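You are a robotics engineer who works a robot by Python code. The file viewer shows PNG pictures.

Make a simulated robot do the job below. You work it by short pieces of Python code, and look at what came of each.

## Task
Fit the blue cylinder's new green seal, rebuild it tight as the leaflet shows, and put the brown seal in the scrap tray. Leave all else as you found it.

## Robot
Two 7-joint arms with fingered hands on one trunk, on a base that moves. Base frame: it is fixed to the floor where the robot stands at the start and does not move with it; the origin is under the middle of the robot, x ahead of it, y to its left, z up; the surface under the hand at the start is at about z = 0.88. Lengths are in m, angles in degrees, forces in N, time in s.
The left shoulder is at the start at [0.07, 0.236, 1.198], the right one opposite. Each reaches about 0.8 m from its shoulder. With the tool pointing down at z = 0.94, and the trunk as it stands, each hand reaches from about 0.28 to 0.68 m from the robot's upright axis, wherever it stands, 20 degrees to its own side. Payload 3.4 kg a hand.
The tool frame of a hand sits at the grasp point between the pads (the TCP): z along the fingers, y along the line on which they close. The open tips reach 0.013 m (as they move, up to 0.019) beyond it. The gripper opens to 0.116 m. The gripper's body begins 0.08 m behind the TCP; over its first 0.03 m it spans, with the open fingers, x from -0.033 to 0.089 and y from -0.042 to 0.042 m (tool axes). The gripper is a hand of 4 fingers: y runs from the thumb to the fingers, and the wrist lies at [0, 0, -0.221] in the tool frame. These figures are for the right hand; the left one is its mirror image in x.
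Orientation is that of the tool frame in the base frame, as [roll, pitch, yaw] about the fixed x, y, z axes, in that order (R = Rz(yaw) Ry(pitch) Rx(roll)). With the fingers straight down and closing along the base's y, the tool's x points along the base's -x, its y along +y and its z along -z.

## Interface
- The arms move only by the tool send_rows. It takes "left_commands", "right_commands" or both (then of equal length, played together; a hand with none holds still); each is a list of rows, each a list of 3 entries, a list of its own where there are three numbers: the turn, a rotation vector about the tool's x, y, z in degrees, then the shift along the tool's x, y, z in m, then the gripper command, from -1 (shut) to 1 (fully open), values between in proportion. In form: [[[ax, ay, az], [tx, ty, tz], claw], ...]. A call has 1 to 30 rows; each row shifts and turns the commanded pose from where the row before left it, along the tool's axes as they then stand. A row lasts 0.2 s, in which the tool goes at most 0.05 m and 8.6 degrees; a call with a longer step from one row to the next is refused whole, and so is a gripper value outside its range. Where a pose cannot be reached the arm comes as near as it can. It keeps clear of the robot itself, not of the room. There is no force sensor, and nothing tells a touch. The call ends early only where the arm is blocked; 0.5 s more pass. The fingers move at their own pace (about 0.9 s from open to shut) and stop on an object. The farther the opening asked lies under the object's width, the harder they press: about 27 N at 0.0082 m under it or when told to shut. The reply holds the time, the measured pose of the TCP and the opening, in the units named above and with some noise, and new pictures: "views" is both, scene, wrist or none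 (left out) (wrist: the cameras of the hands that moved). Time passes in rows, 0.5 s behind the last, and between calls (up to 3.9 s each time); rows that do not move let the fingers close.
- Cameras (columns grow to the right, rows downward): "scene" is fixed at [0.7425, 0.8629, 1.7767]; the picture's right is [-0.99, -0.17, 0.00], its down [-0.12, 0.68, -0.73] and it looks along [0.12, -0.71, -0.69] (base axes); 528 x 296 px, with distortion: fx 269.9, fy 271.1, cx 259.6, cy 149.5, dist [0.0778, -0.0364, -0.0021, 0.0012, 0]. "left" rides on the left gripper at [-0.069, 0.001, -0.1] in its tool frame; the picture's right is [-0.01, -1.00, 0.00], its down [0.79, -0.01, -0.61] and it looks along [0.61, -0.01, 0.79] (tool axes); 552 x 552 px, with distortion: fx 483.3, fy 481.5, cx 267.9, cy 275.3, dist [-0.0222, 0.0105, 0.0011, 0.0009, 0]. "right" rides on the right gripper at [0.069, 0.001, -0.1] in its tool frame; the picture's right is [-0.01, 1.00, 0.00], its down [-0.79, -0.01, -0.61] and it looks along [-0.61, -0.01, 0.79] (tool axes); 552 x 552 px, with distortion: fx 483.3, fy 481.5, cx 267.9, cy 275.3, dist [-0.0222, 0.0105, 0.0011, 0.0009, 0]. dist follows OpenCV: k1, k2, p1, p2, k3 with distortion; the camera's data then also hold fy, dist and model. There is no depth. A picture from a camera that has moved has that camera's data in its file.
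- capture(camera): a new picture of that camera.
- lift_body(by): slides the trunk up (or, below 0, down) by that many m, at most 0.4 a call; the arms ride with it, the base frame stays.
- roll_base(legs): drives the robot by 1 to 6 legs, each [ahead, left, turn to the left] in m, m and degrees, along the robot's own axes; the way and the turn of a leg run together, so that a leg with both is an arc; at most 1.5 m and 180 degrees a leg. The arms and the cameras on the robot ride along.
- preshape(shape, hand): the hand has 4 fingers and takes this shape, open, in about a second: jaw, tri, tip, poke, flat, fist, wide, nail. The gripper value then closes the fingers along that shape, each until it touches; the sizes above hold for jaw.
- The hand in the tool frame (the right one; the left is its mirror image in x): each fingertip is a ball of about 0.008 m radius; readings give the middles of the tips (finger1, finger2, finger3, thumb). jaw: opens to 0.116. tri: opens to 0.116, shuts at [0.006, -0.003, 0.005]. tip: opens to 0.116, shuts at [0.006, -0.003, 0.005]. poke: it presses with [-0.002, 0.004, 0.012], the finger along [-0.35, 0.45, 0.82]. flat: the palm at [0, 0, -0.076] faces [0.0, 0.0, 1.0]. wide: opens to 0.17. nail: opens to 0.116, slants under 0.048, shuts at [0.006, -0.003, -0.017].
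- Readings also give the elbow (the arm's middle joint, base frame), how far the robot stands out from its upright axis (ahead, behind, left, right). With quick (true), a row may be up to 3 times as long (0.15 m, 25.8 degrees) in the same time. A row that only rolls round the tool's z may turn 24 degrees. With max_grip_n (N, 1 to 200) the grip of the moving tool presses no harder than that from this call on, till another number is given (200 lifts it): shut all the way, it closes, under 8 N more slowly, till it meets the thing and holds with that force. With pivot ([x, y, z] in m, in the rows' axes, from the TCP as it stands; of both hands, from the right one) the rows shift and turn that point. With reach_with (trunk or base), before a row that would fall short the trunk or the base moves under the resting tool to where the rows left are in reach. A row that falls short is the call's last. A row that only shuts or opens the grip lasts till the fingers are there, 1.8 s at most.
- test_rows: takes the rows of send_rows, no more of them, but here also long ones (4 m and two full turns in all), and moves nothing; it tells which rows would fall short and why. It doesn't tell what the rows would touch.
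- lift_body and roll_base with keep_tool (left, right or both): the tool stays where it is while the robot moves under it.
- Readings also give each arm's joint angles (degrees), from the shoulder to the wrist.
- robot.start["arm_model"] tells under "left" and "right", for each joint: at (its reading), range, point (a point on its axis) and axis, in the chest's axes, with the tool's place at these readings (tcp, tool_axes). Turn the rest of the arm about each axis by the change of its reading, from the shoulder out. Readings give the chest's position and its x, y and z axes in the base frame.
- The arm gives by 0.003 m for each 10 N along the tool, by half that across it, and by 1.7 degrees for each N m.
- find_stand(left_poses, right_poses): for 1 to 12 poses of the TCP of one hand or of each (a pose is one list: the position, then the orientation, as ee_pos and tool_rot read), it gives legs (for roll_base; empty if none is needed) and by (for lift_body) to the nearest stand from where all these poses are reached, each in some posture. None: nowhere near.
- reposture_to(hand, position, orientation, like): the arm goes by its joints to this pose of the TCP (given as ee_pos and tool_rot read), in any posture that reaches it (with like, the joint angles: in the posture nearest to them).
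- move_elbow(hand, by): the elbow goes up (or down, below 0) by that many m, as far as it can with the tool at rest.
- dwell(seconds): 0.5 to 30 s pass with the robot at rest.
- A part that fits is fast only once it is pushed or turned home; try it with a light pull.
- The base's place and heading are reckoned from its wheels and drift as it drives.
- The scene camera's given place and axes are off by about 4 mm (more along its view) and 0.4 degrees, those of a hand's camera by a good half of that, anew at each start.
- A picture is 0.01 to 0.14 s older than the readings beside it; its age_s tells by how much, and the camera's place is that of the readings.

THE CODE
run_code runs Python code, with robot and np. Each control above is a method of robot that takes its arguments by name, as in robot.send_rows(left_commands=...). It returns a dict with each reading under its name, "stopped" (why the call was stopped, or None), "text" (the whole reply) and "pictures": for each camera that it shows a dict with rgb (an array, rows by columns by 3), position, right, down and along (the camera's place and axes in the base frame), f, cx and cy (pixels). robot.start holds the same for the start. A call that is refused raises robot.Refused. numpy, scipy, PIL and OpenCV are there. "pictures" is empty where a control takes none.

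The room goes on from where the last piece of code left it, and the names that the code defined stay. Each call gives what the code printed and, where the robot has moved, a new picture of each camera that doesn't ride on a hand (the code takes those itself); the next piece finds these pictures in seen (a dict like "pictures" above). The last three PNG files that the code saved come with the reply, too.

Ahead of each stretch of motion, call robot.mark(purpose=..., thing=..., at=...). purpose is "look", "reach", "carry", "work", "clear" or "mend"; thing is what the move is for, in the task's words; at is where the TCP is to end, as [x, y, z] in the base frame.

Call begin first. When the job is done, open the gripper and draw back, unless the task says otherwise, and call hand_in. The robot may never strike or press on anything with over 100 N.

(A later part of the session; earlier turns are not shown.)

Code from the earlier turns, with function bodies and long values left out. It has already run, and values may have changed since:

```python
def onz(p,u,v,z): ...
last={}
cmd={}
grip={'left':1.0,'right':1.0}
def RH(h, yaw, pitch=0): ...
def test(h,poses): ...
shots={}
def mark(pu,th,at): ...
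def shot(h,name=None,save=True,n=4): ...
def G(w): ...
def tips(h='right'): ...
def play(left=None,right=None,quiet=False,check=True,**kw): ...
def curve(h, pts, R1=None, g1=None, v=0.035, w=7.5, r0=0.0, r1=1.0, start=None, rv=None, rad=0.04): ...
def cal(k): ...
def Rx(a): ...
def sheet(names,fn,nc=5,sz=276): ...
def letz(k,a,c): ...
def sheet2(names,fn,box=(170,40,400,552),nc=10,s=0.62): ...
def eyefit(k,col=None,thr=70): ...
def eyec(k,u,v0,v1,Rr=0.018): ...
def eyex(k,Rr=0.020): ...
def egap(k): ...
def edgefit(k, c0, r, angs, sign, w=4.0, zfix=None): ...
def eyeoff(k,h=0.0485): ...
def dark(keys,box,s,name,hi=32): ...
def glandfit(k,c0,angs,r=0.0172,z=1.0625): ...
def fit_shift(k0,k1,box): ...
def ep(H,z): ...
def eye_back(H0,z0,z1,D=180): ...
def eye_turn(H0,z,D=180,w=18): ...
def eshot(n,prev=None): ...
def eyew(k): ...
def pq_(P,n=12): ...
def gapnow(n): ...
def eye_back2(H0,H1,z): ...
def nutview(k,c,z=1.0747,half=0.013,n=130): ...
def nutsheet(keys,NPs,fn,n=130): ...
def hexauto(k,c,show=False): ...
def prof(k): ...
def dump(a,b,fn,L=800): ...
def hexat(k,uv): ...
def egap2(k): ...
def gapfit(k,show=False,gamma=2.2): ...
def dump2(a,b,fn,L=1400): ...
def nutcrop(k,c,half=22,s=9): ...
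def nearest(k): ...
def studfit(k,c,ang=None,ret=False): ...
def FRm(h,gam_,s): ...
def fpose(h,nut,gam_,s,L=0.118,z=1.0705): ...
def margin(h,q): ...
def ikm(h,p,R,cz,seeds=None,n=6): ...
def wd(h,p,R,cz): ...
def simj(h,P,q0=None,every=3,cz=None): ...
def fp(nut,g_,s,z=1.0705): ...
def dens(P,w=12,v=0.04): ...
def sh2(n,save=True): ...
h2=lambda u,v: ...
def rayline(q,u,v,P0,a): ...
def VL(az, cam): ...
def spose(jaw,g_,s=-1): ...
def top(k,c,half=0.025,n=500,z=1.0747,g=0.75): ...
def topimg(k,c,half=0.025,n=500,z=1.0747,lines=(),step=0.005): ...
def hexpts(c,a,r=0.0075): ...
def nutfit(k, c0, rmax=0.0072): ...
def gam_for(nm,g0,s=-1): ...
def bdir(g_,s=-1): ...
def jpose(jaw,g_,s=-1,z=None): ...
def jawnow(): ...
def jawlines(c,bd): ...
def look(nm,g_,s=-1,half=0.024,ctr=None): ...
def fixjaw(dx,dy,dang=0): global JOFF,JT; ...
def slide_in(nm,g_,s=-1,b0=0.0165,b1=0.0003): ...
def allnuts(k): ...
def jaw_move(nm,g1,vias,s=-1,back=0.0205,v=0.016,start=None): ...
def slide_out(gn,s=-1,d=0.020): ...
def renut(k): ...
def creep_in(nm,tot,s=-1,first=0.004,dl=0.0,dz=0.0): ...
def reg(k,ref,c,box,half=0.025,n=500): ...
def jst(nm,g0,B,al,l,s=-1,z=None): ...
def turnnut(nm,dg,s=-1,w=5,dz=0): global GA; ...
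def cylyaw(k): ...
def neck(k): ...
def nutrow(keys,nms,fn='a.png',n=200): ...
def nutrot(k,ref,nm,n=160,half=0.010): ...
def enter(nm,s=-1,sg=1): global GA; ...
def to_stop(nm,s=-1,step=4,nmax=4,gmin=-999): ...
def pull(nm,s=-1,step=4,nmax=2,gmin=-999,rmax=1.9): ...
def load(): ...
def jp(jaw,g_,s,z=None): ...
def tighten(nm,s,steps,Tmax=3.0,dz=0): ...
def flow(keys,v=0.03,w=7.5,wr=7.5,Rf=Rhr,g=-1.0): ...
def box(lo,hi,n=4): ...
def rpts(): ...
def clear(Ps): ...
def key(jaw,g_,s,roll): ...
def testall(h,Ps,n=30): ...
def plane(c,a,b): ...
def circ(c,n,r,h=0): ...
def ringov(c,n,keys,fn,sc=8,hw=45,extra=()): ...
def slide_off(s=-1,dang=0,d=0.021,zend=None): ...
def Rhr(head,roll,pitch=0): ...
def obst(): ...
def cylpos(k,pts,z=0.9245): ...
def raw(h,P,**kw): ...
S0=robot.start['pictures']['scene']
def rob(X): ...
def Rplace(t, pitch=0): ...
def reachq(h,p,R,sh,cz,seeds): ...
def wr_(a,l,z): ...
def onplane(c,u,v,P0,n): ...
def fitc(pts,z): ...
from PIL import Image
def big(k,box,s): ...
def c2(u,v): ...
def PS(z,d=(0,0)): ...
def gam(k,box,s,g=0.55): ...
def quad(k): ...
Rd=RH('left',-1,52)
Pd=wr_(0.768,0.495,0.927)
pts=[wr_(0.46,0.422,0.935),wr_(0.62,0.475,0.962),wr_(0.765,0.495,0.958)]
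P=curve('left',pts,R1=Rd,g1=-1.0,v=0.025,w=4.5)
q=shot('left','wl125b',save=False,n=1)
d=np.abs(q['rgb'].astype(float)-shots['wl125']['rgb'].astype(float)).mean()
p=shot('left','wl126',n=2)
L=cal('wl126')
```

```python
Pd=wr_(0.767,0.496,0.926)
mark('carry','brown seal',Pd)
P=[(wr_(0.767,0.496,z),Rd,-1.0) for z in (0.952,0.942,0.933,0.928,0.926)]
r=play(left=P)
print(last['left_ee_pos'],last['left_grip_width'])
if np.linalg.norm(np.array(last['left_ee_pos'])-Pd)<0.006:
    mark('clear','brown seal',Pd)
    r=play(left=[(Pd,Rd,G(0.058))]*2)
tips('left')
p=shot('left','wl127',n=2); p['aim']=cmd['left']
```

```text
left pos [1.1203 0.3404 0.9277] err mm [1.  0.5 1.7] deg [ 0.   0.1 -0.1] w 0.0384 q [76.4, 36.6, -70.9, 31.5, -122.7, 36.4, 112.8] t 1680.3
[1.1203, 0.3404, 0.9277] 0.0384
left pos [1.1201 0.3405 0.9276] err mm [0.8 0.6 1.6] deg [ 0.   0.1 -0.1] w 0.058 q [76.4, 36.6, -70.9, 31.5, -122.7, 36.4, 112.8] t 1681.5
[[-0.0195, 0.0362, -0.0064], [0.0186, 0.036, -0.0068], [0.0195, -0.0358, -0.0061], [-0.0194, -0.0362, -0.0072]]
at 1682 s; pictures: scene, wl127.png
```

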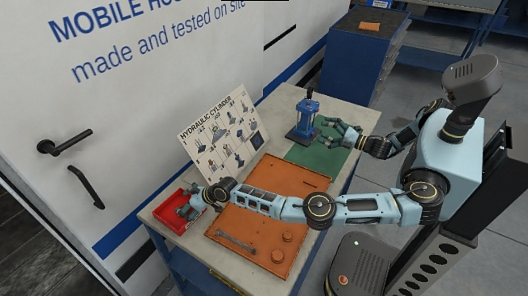

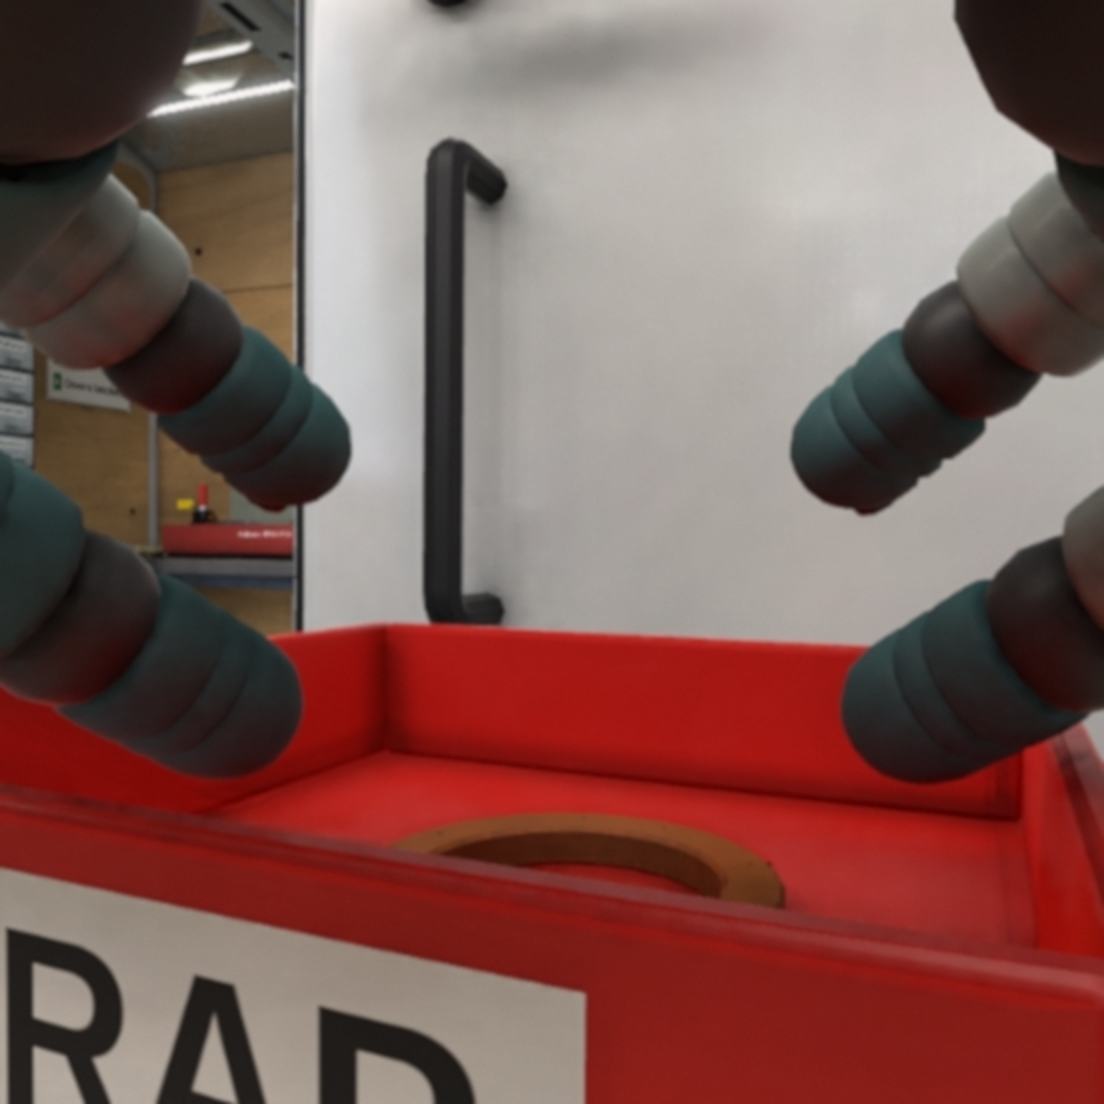

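```python
print(cmd['right'], rob(cmd['right'][0]), last['right_joint angles'], last['right_shape'])
PLb=curve('left',[wr_(0.76,0.496,0.975),wr_(0.62,0.47,1.03),wr_(0.47,0.42,1.06)],R1=RH('left',-3,35),g1=None,v=0.04,w=6)
n=len(PLb); g0=grip['left']
PLb=[(a,b,g0+(1-g0)*np.clip((i-3)/(n-6),0,1)) for i,(a,b,c) in enumerate(PLb)]
print(n); testall('left',PLb)
pr,Rr=cmd['right']
tgt=pr-0.05*Rr[:,2]+np.array([0,0,0.01])
gr=grip['right']
PRb=[(pr+(tgt-pr)*(0.5-0.5*np.cos(np.pi*(i+1)/n)),Rr,gr+(1-gr)*(i+1)/n) for i in range(n)]
testall('right',PRb)
q=shot('right','wr128',n=6); q['aim']=cmd['right']
```

```text
(array([ 0.63028333, -0.02731336,  1.05855522]), array([[-3.54125711e-01,  6.95070072e-04,  9.35197571e-01],
       [-9.35192296e-01,  3.17703560e-03, -3.54126075e-01],
       [-3.21729841e-03, -9.99994712e-01, -4.75045815e-04]])) [ 0.439 -0.02   1.059] [21.0, 12.8, -65.7, 136.1, -54.8, -86.0, -128.8] tri
11
every row is in reach
left fingertips at the last pose, as now bent (base frame): [[0.793, 0.339, 1.055], [0.824, 0.337, 1.077], [0.828, 0.409, 1.077], [0.797, 0.411, 1.055]]
every row is in reach
right fingertips at the last pose, as now bent (base frame): [[0.581, -0.029, 1.026], [0.595, 0.006, 1.026], [0.595, 0.006, 1.112], [0.581, -0.028, 1.111]]
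at 1682 s; pictures: scene, wr128.png
```

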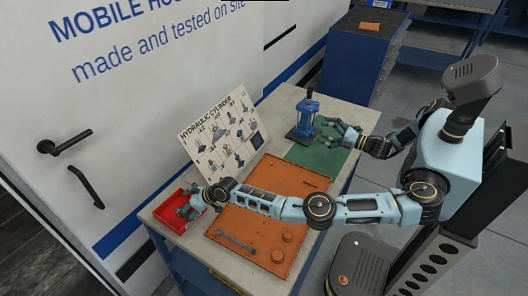

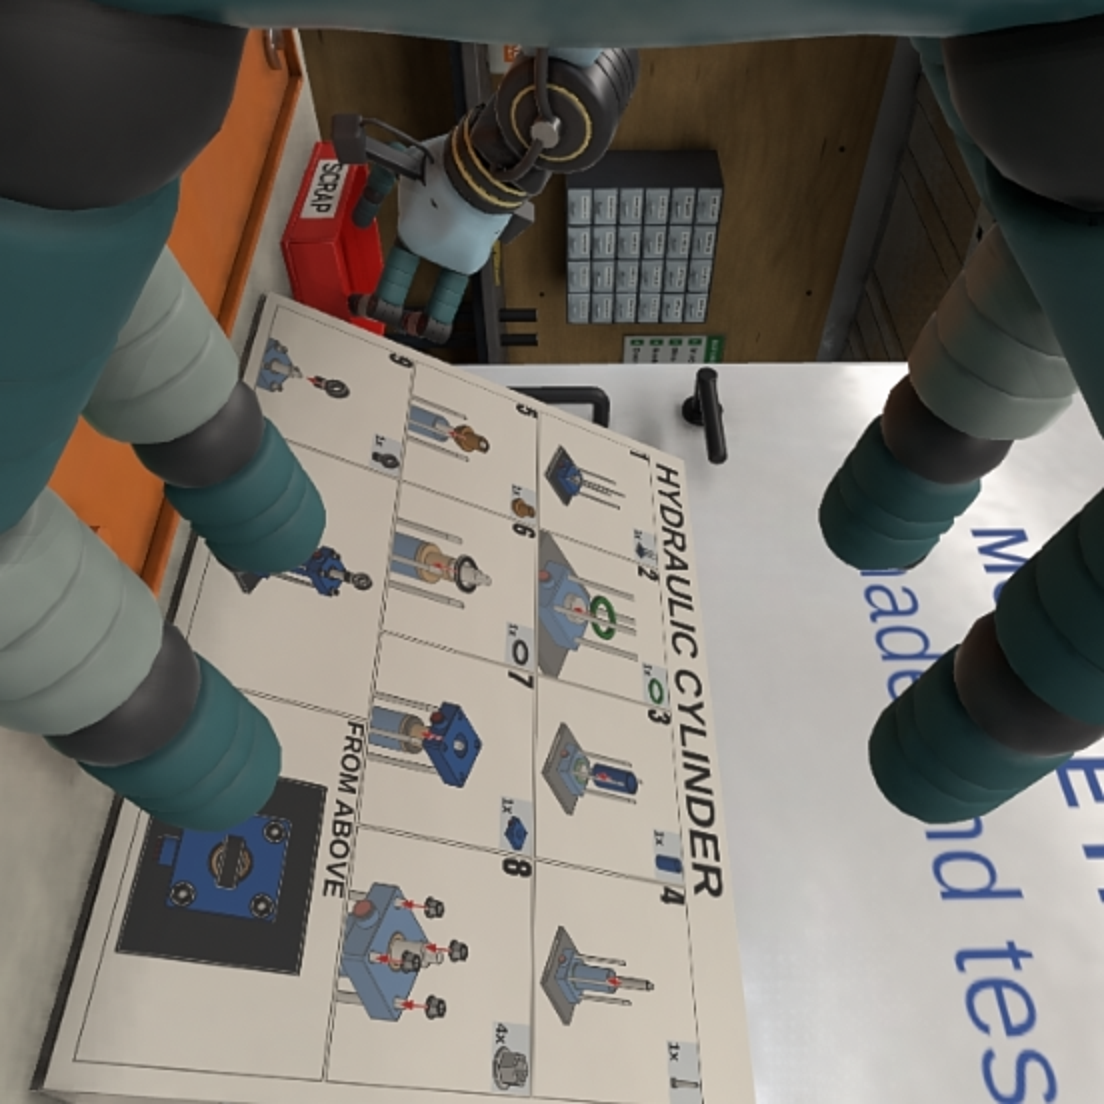

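```python
mark('clear','brown seal',PLb[-1][0])
r=play(left=PLb,right=PRb)
p=shot('left','wl129',n=6); p['aim']=cmd['left']
q=shot('right','wr129',save=False,n=6); q['aim']=cmd['right']
acc=np.mean([robot.capture(camera='scene')['pictures']['scene']['rgb'].astype(float) for i in range(10)],0).round().astype(np.uint8)
s0=S0['rgb'] if isinstance(S0,dict) else S0
box=(125,70,395,290)
W=Image.new('RGB',(2160,880))
W.paste(Image.fromarray(s0).crop(box).resize((1080,880),Image.LANCZOS),(0,0)); W.paste(Image.fromarray(acc).crop(box).resize((1080,880),Image.LANCZOS),(1080,0)); W.save('cmp.png')
```

```text
left pos [0.8151 0.3751 1.0592] err mm [ 0.5  1.3 -0.8] deg [ 0.2 -0.1  0.2] w 0.1163 q [84.3, 92.2, -64.3, 122.5, -105.3, 83.3, 137.7] t 1684.2
right pos [ 0.5828 -0.0078  1.0695] err mm [-0.7  1.8  0.9] deg [0.  0.3 0.1] w 0.1157 q [18.6, 11.1, -72.9, 141.8, -62.3, -92.0, -132.8] t 1684.2
at 1684 s; pictures: scene, wl129.png
```

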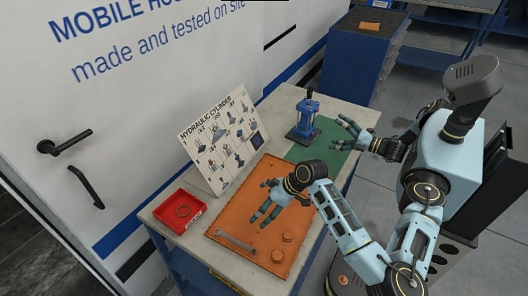

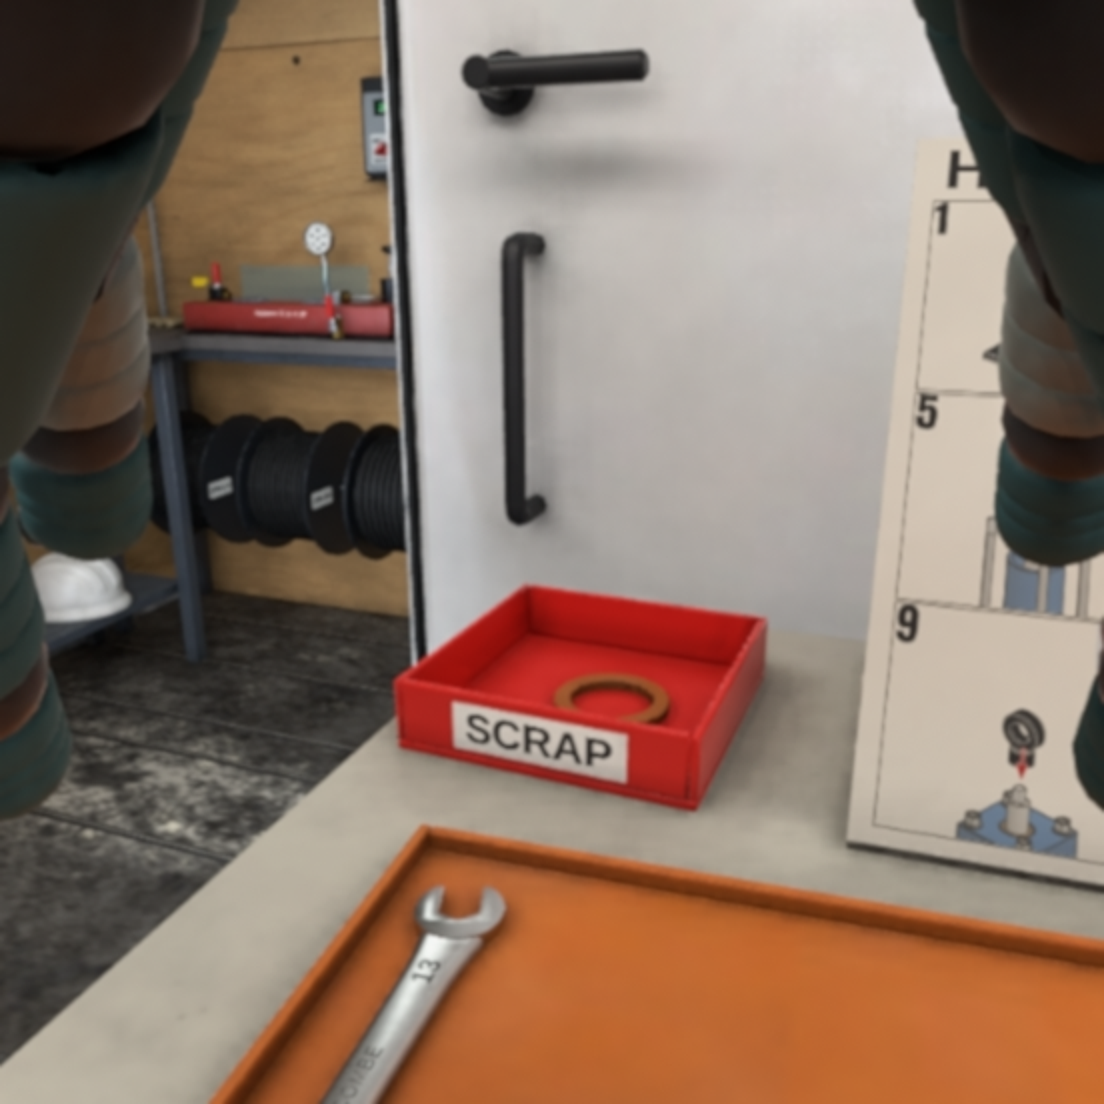

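View /workdir/runs/start0/cmp.png

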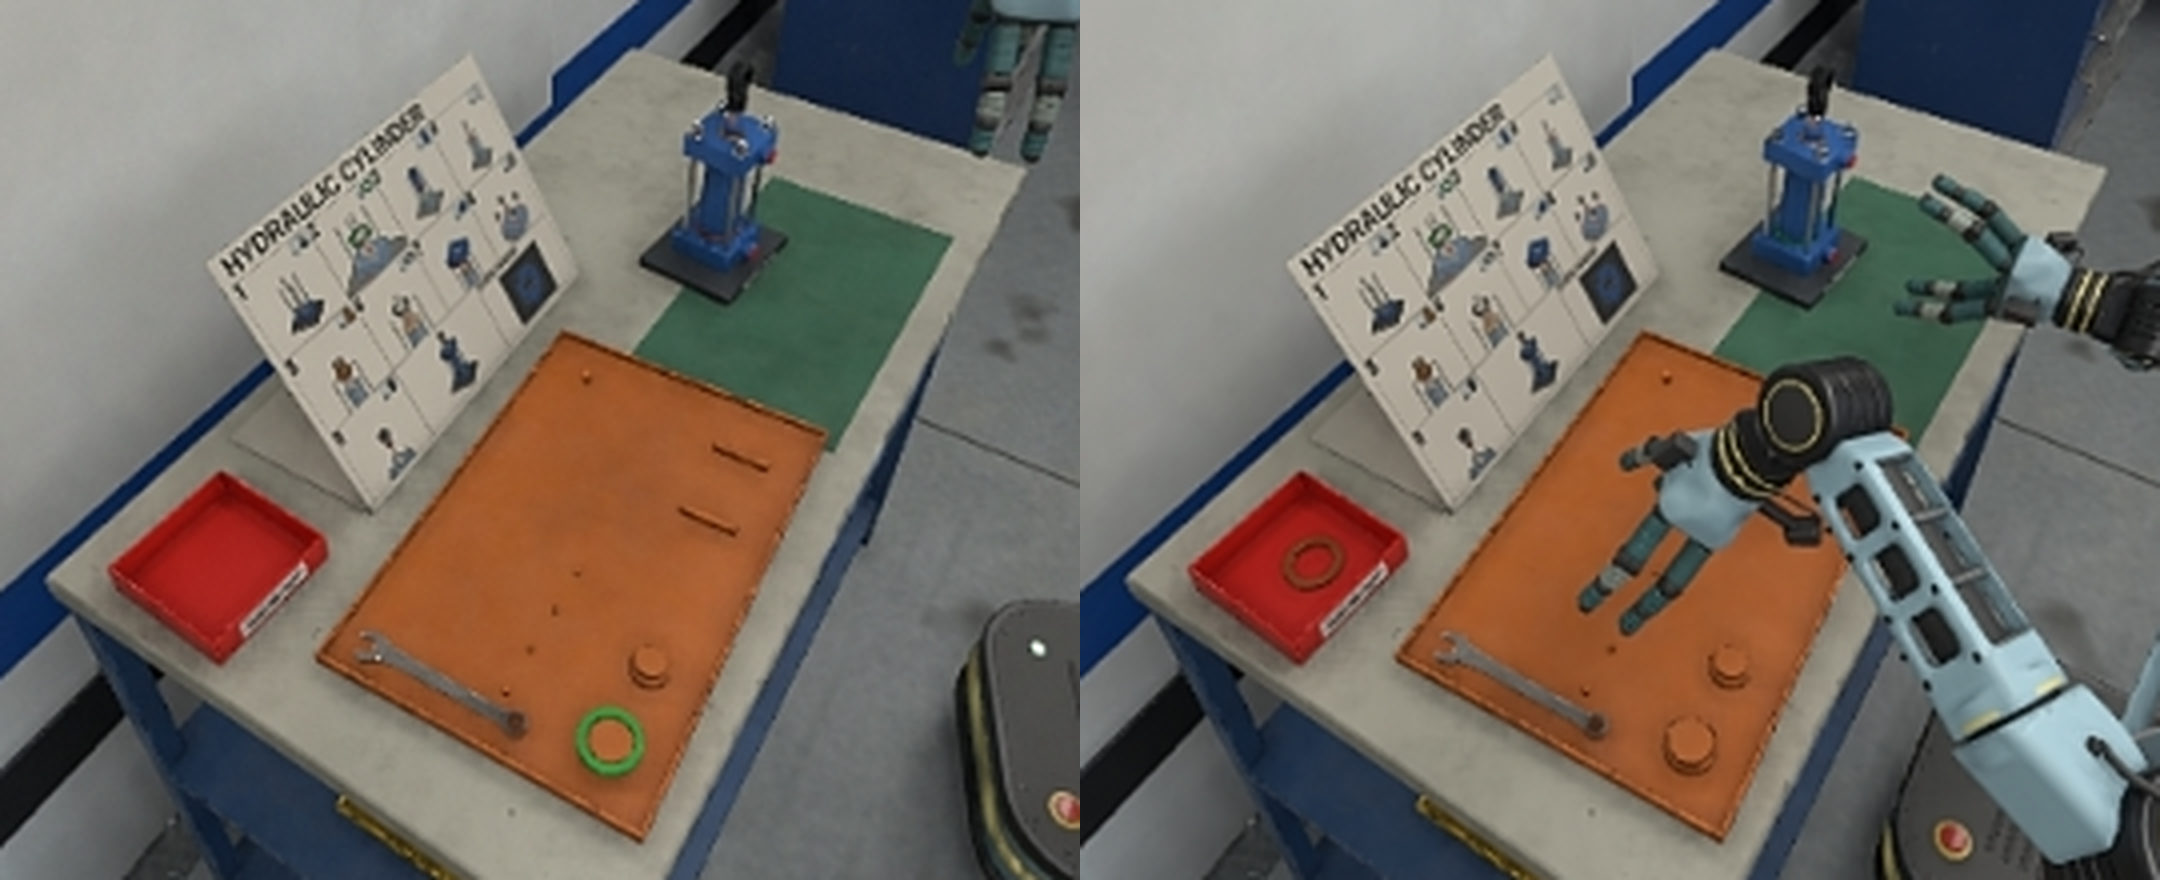

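```python
box=(275,78,335,152)
W=Image.new('RGB',(1680,1036))
W.paste(Image.fromarray(s0).crop(box).resize((840,1036),Image.BICUBIC),(0,0)); W.paste(Image.fromarray(acc).crop(box).resize((840,1036),Image.BICUBIC),(840,0)); W.save('cmp2.png')
```

```text
at 1684 s; pictures: cmp2.png
```

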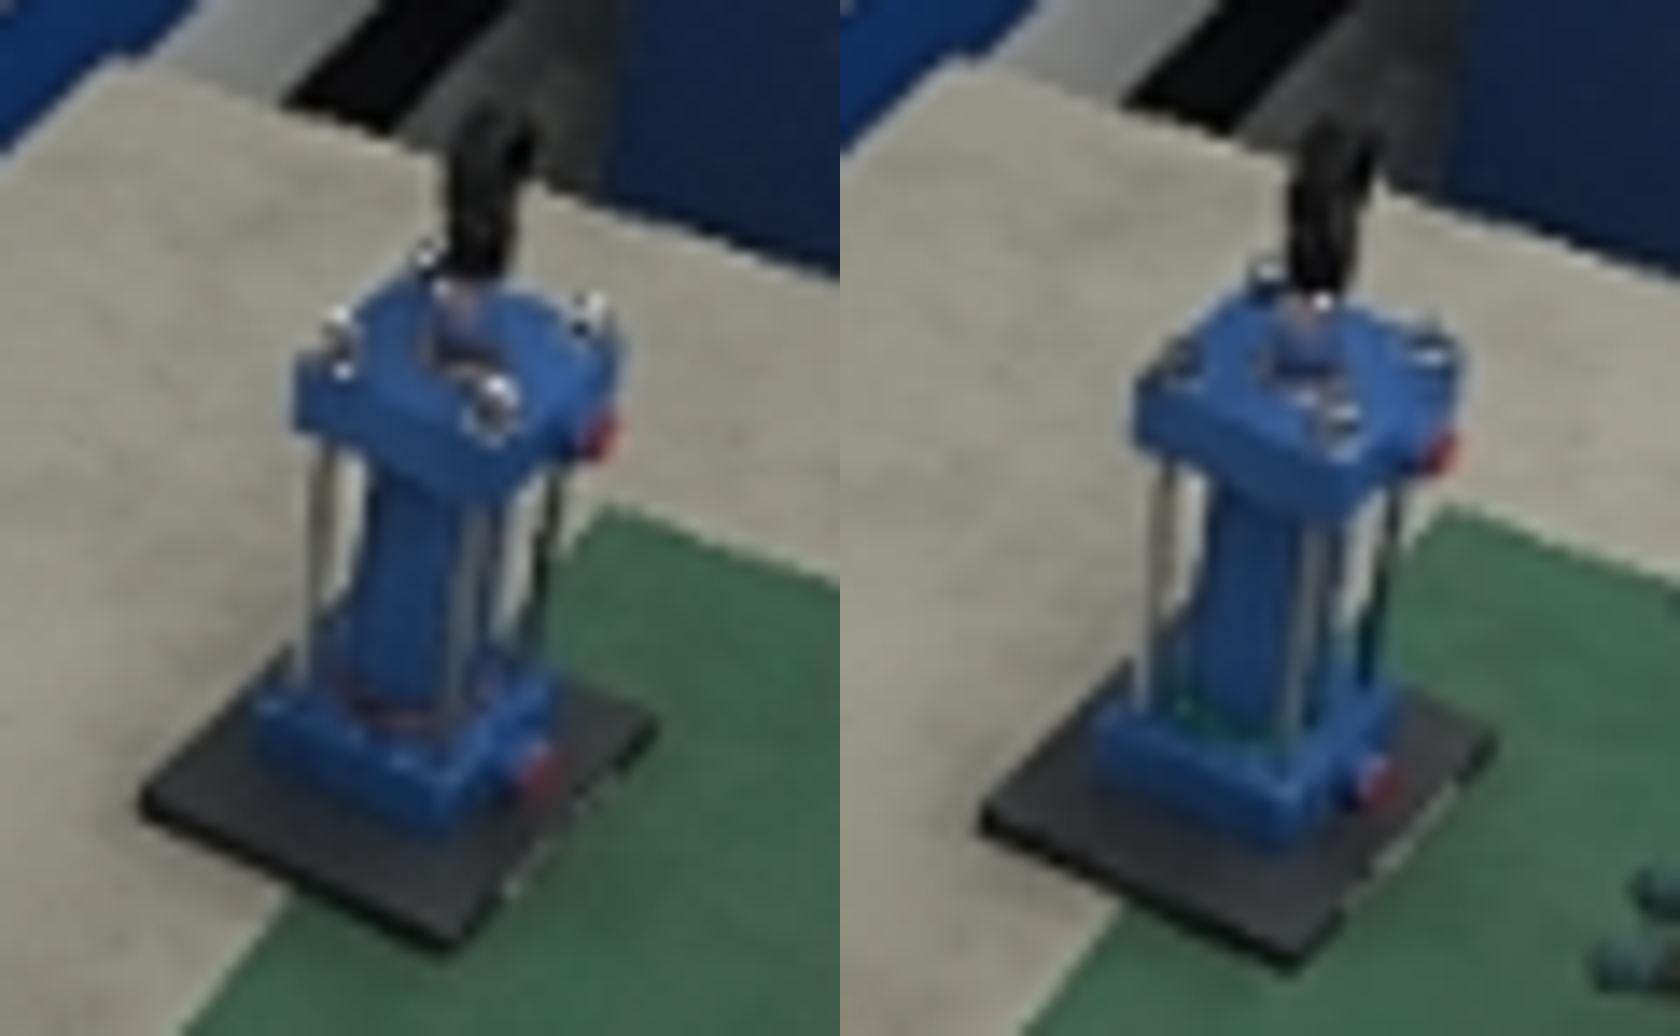

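Request:
hand_in()

```text
Handed in.
```

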